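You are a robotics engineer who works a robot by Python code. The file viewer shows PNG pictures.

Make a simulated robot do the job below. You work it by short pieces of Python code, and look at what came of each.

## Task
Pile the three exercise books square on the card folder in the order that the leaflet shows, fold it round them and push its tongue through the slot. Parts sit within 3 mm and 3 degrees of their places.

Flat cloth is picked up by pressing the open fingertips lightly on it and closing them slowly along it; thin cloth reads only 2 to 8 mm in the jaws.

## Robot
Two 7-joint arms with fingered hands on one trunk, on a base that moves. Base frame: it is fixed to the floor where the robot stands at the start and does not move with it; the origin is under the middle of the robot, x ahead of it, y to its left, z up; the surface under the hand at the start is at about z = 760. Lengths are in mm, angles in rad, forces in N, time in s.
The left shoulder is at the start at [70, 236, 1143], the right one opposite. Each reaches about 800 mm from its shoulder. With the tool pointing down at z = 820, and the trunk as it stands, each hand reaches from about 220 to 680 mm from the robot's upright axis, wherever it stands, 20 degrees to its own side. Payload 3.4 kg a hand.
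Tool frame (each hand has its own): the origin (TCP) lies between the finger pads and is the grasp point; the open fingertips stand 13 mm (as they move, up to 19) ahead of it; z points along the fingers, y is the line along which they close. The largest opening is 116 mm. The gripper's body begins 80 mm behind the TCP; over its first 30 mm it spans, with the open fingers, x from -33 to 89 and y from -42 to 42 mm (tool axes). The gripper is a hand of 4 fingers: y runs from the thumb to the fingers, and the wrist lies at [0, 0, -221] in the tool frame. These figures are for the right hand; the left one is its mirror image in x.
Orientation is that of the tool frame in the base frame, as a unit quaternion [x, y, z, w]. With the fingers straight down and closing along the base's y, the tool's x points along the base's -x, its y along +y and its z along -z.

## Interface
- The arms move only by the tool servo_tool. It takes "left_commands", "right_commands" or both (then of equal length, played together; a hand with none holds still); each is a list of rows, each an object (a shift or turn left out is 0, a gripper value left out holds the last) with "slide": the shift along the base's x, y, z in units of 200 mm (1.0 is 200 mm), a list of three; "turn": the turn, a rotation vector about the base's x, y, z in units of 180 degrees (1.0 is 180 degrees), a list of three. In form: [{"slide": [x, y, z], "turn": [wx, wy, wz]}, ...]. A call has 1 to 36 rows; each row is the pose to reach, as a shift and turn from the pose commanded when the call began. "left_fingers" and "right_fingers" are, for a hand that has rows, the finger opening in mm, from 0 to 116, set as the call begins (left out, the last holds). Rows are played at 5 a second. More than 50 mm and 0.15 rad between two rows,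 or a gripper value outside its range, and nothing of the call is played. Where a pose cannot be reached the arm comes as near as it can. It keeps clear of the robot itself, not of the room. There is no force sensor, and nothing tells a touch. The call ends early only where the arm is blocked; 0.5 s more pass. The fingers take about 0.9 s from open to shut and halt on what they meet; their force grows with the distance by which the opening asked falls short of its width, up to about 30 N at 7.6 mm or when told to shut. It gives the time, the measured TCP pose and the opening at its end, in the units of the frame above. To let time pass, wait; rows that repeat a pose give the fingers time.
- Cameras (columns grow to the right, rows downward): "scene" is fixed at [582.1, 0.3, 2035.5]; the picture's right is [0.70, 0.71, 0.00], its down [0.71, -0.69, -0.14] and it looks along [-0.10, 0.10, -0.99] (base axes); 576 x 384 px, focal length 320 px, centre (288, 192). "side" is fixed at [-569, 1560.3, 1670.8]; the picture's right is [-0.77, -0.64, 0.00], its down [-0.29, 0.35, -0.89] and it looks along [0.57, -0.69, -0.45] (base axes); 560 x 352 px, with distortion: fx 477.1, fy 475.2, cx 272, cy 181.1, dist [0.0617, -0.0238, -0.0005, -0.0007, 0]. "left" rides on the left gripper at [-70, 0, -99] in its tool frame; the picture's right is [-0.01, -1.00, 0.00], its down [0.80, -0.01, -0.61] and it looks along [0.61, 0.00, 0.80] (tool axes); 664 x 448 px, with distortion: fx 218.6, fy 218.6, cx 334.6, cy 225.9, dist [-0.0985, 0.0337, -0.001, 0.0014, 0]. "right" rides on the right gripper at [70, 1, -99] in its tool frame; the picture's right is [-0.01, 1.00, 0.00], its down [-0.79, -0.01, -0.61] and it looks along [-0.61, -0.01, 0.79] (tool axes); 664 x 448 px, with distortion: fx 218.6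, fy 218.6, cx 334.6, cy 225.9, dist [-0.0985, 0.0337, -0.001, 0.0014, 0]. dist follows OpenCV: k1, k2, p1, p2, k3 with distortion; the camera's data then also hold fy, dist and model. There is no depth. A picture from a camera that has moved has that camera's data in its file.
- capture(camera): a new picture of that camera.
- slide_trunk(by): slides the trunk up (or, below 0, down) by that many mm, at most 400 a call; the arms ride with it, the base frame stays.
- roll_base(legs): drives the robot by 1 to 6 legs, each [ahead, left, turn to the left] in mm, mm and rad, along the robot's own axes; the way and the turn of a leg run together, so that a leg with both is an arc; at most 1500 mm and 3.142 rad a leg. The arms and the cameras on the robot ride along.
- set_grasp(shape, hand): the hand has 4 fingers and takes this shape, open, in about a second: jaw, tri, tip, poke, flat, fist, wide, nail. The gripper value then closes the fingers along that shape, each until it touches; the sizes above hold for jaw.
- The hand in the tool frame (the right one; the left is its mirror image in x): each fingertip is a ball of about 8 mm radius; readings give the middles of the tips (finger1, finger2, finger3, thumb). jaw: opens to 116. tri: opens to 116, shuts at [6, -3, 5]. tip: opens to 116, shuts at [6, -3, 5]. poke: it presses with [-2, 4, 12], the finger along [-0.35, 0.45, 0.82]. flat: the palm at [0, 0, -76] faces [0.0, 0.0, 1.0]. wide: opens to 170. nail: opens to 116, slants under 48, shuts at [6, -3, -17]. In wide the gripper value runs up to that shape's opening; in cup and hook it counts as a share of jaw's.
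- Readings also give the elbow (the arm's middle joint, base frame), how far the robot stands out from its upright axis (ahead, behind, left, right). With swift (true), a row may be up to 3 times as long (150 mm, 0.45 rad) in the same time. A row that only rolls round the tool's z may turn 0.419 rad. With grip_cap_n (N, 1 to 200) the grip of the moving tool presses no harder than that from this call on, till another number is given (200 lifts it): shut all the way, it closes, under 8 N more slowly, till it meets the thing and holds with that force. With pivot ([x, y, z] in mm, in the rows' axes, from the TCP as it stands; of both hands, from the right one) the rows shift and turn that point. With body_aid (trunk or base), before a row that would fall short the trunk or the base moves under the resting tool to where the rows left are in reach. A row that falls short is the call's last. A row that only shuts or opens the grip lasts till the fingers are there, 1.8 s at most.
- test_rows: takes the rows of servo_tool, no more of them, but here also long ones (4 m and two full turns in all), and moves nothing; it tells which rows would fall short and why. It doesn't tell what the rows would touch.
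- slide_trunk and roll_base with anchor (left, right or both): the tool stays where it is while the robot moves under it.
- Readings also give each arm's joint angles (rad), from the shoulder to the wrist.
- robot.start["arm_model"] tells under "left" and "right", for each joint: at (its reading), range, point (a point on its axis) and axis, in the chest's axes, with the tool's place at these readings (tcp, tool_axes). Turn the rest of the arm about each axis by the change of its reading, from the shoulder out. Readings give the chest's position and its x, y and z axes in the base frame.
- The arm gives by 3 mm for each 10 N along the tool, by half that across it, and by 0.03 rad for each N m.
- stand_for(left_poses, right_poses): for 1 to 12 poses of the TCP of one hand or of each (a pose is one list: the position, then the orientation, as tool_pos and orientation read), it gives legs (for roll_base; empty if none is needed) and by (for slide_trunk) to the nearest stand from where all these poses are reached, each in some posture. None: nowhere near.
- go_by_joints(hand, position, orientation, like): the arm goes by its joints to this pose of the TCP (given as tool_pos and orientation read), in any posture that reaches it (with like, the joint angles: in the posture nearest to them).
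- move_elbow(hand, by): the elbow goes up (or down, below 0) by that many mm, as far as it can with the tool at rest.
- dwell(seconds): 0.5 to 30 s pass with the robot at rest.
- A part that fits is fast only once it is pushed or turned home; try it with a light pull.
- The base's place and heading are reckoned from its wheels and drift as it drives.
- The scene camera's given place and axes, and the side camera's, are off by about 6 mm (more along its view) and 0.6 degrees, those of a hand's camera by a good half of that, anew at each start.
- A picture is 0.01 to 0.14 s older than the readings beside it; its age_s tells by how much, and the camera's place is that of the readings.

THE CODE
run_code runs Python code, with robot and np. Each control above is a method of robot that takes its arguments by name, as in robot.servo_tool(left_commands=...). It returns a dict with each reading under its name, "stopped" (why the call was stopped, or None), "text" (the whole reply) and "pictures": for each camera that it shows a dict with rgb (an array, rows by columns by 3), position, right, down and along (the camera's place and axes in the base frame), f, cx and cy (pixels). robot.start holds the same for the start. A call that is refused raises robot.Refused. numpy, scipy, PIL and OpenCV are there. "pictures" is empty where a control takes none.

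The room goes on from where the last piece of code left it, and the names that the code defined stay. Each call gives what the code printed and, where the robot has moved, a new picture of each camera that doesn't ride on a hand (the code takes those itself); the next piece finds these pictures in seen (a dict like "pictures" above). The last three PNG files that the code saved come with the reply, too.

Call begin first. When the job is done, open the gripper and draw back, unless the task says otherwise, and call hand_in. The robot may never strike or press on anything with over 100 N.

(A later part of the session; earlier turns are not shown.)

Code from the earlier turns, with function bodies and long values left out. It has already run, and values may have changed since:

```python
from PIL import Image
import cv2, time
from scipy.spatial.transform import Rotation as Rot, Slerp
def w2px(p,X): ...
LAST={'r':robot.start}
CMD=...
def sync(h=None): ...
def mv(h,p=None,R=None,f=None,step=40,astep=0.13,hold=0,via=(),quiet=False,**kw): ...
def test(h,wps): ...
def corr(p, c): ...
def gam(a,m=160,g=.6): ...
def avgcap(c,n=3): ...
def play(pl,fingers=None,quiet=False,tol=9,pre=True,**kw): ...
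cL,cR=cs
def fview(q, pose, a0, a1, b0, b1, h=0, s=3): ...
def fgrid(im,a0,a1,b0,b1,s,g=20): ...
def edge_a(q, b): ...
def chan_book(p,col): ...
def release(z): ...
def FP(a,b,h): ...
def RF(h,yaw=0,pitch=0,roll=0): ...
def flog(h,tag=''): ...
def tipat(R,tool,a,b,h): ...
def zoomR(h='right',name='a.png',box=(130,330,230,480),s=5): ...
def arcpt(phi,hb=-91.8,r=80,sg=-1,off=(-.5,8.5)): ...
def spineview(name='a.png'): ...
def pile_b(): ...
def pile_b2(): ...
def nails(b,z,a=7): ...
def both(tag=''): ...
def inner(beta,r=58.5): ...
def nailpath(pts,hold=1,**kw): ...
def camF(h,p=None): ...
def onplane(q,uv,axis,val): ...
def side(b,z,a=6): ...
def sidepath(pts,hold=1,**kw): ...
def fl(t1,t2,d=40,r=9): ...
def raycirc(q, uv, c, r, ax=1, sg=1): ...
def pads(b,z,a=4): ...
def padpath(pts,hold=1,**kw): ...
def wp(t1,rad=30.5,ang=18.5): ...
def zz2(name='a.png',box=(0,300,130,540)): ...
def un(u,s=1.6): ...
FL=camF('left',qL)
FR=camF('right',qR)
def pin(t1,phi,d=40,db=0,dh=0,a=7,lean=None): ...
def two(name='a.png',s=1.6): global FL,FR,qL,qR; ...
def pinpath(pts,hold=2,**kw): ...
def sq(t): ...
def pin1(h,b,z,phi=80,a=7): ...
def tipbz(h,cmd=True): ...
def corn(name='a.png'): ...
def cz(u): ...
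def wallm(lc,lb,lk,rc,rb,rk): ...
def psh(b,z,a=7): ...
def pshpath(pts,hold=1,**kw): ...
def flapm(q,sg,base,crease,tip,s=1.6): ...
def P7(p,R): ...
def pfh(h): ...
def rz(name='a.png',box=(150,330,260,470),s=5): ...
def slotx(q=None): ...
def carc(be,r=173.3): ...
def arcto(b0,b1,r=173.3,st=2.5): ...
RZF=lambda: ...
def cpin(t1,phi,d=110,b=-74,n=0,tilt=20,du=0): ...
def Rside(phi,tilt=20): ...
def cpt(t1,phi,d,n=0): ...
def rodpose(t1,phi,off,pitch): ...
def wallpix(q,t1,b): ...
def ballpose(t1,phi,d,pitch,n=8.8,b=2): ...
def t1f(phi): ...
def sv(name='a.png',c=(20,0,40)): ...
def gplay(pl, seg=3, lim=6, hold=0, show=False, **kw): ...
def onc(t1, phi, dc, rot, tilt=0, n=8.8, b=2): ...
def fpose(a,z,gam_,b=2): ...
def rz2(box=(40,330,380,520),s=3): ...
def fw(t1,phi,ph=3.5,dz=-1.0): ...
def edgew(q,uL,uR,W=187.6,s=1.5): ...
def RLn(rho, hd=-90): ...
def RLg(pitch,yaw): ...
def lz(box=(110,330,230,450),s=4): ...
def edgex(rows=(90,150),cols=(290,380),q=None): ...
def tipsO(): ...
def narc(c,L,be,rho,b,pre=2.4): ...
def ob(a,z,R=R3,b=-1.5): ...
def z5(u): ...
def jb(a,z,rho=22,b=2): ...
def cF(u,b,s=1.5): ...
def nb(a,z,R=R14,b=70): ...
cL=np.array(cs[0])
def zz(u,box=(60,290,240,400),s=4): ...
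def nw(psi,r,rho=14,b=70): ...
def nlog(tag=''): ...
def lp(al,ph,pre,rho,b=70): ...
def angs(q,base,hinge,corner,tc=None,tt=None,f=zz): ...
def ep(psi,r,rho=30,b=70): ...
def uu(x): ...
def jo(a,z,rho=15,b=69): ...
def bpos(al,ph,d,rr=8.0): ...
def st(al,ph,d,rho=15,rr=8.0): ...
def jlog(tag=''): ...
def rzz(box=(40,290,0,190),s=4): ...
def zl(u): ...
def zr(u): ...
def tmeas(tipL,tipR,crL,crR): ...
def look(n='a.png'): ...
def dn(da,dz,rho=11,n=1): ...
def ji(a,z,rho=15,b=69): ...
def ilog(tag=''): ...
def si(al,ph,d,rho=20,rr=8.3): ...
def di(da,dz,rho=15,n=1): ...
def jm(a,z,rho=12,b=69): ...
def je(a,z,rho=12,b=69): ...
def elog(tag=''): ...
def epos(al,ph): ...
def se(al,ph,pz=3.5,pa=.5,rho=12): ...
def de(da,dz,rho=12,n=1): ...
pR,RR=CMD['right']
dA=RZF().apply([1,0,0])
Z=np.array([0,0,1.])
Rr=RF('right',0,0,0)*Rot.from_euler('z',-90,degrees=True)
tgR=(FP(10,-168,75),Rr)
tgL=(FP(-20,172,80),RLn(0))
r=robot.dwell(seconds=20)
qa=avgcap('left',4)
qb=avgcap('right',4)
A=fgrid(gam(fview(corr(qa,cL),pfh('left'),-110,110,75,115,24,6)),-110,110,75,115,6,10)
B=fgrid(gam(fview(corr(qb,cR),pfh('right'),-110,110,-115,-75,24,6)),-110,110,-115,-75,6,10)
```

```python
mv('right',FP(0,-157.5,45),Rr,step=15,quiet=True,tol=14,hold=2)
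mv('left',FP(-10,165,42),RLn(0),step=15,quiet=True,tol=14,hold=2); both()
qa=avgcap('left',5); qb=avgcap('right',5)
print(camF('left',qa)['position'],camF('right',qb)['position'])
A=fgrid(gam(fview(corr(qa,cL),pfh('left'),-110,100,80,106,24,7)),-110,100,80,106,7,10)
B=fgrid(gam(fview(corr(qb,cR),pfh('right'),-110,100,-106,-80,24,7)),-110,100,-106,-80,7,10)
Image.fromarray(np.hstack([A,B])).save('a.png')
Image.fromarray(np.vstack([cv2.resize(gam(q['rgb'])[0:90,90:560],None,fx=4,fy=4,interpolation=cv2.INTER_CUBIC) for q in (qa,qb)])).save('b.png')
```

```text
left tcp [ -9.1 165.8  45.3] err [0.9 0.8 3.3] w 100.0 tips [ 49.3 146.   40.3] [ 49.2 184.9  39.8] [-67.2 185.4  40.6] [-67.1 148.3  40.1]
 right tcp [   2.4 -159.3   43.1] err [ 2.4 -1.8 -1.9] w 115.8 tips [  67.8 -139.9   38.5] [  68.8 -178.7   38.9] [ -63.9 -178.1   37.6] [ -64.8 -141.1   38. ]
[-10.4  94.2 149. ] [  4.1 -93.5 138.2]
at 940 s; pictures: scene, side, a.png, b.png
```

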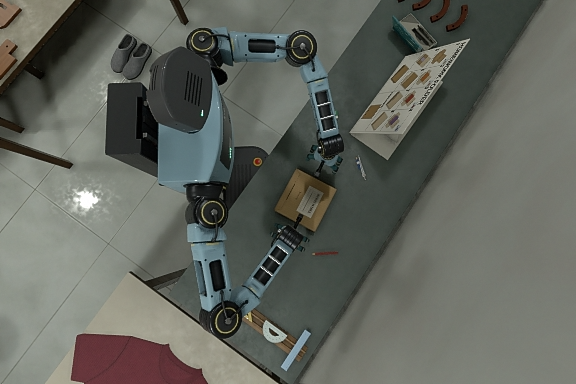

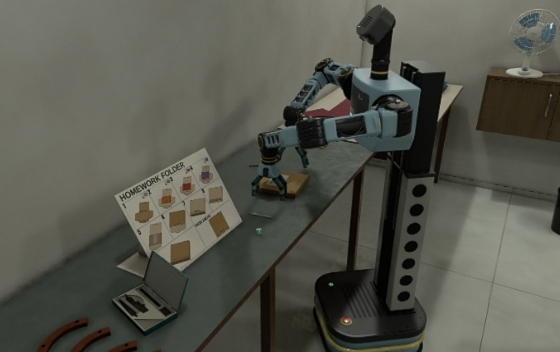

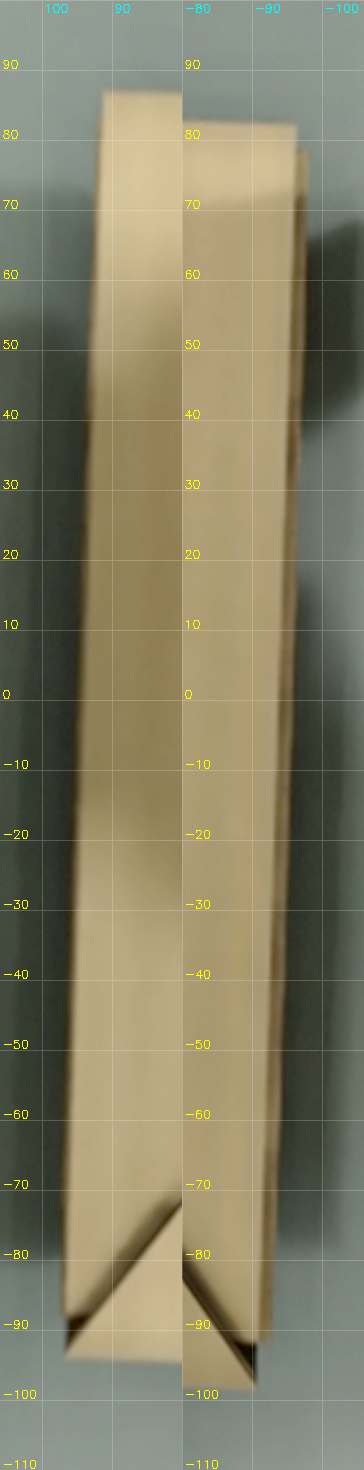

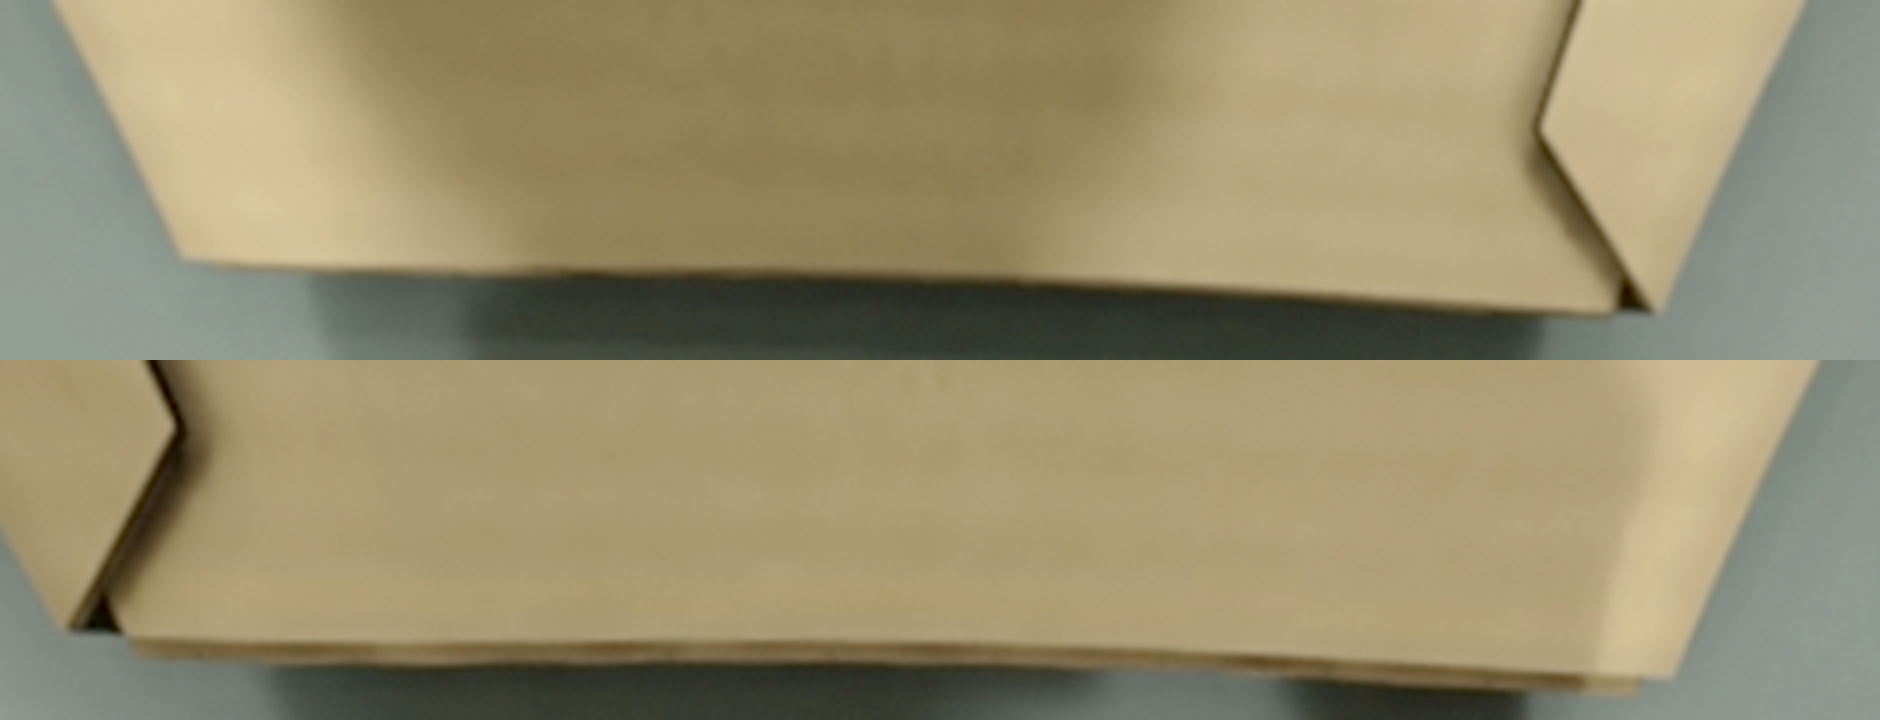

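```python
wR=[(FP(0,-160,130),Rr),(FP(-50,-175,200),Rr)]; wL=[(FP(-10,167,130),RLn(0)),(FP(-70,200,200),RLn(0))]
test('right',wR); test('left',wL)
mv('right',*wR[1],via=wR[:1],f=116,step=30,quiet=True,tol=14); mv('left',*wL[1],via=wL[:1],f=116,step=30,quiet=True,tol=14)
r=robot.dwell(seconds=10); LAST['r']=r; both()
s1=avgcap('scene',3); s_0=robot.start['pictures']['scene']
cr=lambda p: cv2.resize(gam(p['rgb'])[0:384,200:500],None,fx=2.6,fy=2.6,interpolation=cv2.INTER_CUBIC)
Image.fromarray(np.hstack([cr(s_0),cr(s1)])).save('c.png')
sv('a.png',(0,0,20)); two('b.png',1.5)
```

```text
right hand would fall short: row 2 (row 2: joint 4 at its end (1 is at the shoulder); short by 73.0 mm and 0.0 rad; the last pose is in reach with the trunk moved by -150.0 mm; with body_aid the robot looks for a place from which the rows are in reach)
right fingertips at the last pose, as now bent (base frame): [[615.0, 17.0, 953.0], [628.0, -18.0, 953.0], [504.0, -64.0, 952.0], [492.0, -29.0, 953.0]]
every row is in reach
left fingertips at the last pose, as now bent (base frame): [[471.0, 326.0, 959.0], [458.0, 362.0, 959.0], [349.0, 322.0, 959.0], [362.0, 287.0, 959.0]]
PRETEST: right hand would fall short: row 4, 5, 6 (row 4: joint 4 at its end (1 is at the shoulder); short by 15.0 mm and 0.0 rad; the last pose is in reach with the trunk moved by -150.0 mm; with body_aid the robot looks for a place from which the rows are in reach)
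right fingertips at the last pose, as now bent (base frame): [[615.0, 17.0, 953.0], [628.0, -18.0, 953.0], [504.0, -64.0, 952.0], [492.0, -29.0, 953.0]]
Traceback (most recent call last):
  File "code230", line 3, in <module>
    mv('right',*wR[1],via=wR[:1],f=116,step=30,quiet=True,tol=14); mv('left',*wL[1],via=wL[:1],f=116,step=30,quiet=True,tol=14)
    ~~^^^^^^^^^^^^^^^^^^^^^^^^^^^^^^^^^^^^^^^^^^^^^^^^^^^^^^^^^^^
  File "code4", line 52, in mv
    return play({h:ps},{h:f},quiet,**kw)
  File "code18", line 13, in play
    print('PRETEST:',t); raise RuntimeError('out of reach')
                         ^^^^^^^^^^^^^^^^^^^^^^^^^^^^^^^^^^
RuntimeError: out of reach
at 940 s; pictures: scene, side
```

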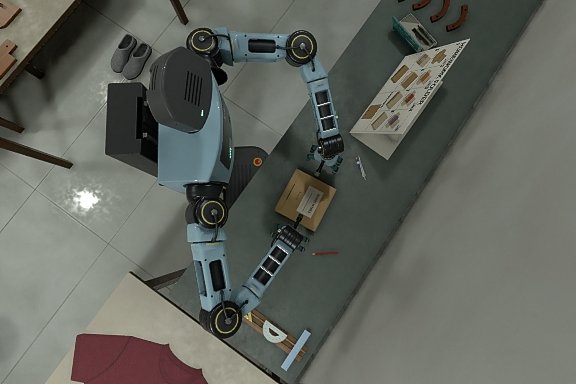

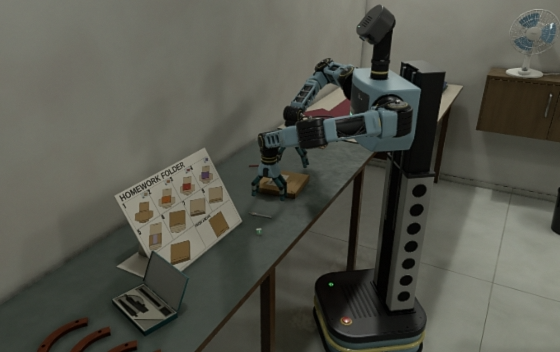

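```python
mv('right',FP(15,-165,95),Rr,f=116,step=25,quiet=True,tol=14); mv('left',FP(-30,172,100),RLn(0),f=116,step=25,quiet=True,tol=14)
r=robot.slide_trunk(by=120); LAST['r']=r; print(r['stopped']); sync('left'); sync('right')
r=robot.dwell(seconds=10); LAST['r']=r; both()
s1=avgcap('scene',3); s_0=robot.start['pictures']['scene']
cr=lambda p: cv2.resize(gam(p['rgb'])[0:384,200:500],None,fx=2.6,fy=2.6,interpolation=cv2.INTER_CUBIC)
Image.fromarray(np.hstack([cr(s_0),cr(s1)])).save('c.png')
sv('a.png',(0,0,20))
u=w2px(s1,[FP(0,0,24)])[0]; Image.fromarray(cv2.resize(gam(s1['rgb'])[int(u[1]-45):int(u[1]+45),int(u[0]-50):int(u[0]+50)],None,fx=9,fy=9,interpolation=cv2.INTER_CUBIC)).save('b.png')
```

```text
None
 left tcp [-30.8 173.2 225.5] err [-1.   1.1  2.4] w 115.6 tips [ 35.3 154.4 222.1] [ 35.5 191.5 221.1] [-97.3 192.  220.6] [-97.3 155.6 219.9]
 right tcp [  16.7 -166.6  212.6] err [0.3 0.2 0.4] w 115.8 tips [  82.1 -147.1  207.9] [  83.1 -185.9  208.3] [ -49.6 -185.4  207.2] [ -50.5 -148.4  207.6]
at 955 s; pictures: scene, side, c.png, a.png, b.png
```

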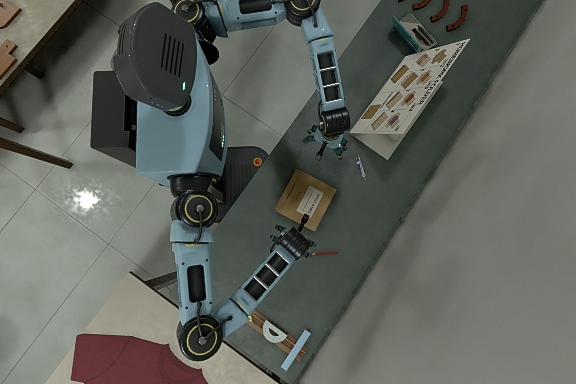

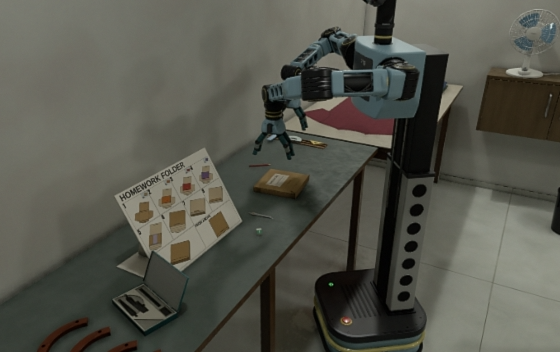

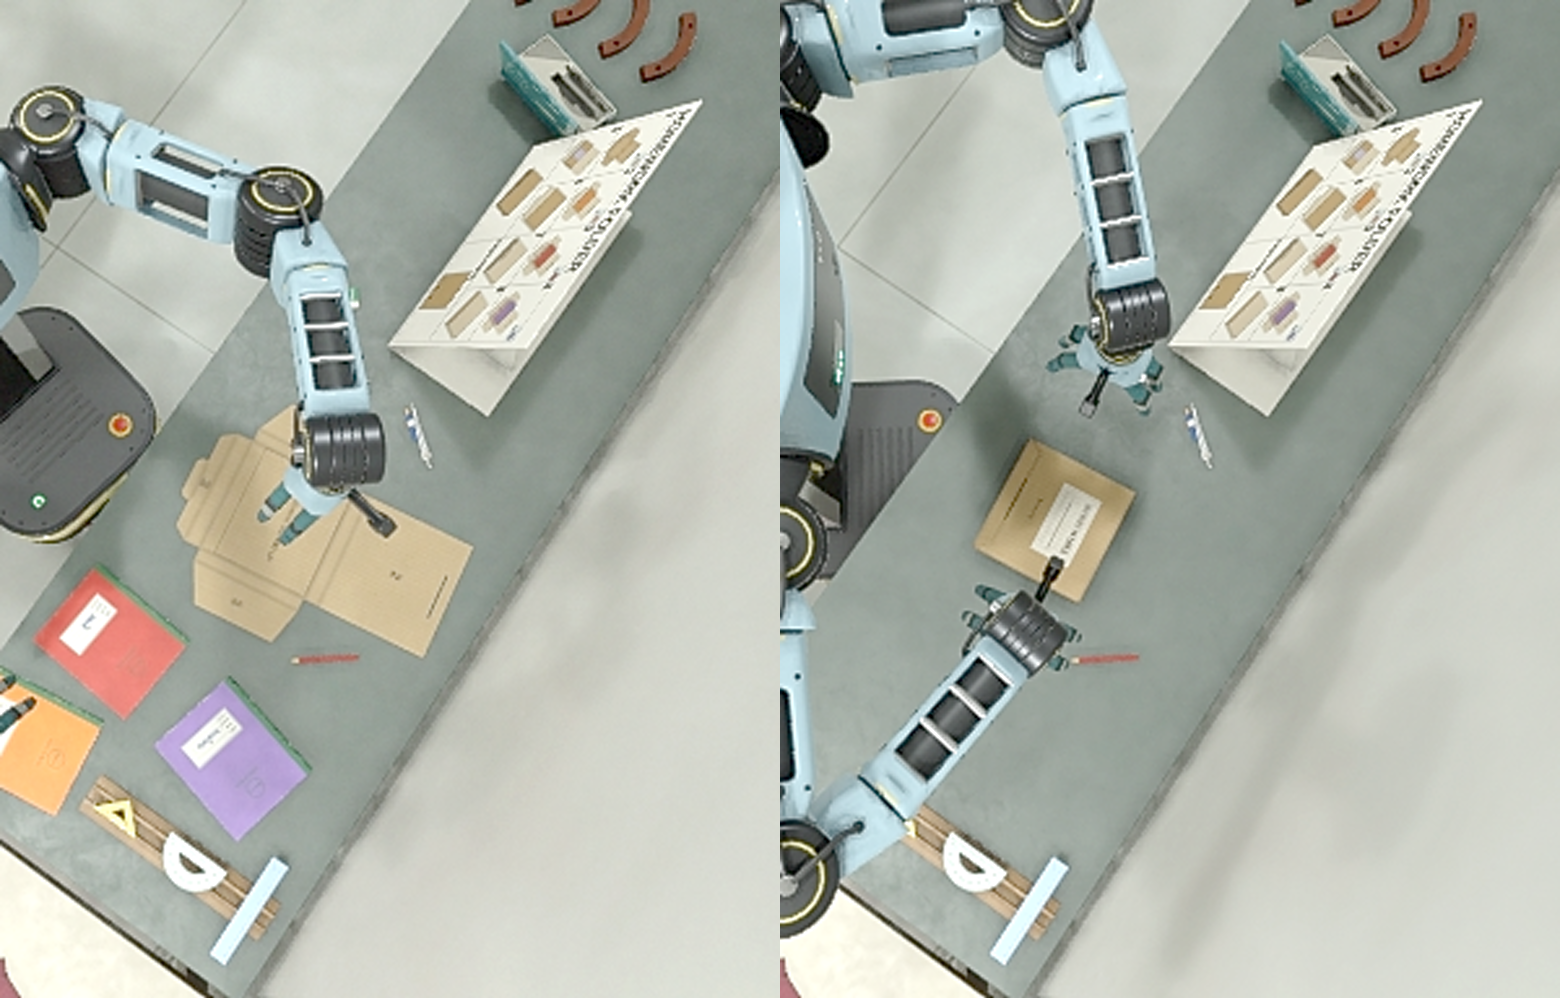

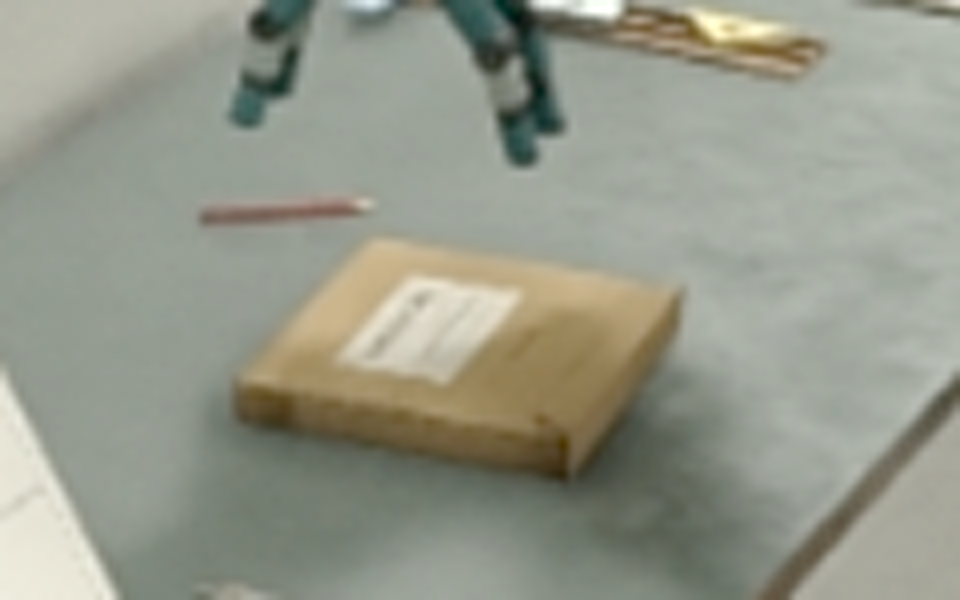

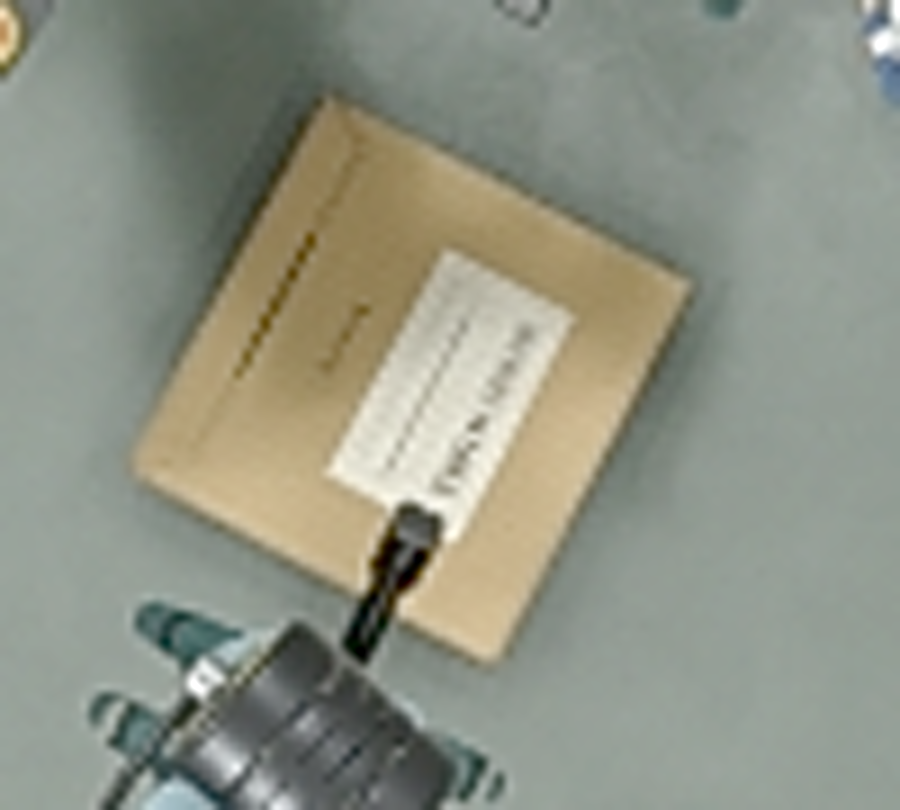

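Request:
hand_in()

```text
Handed in.
```

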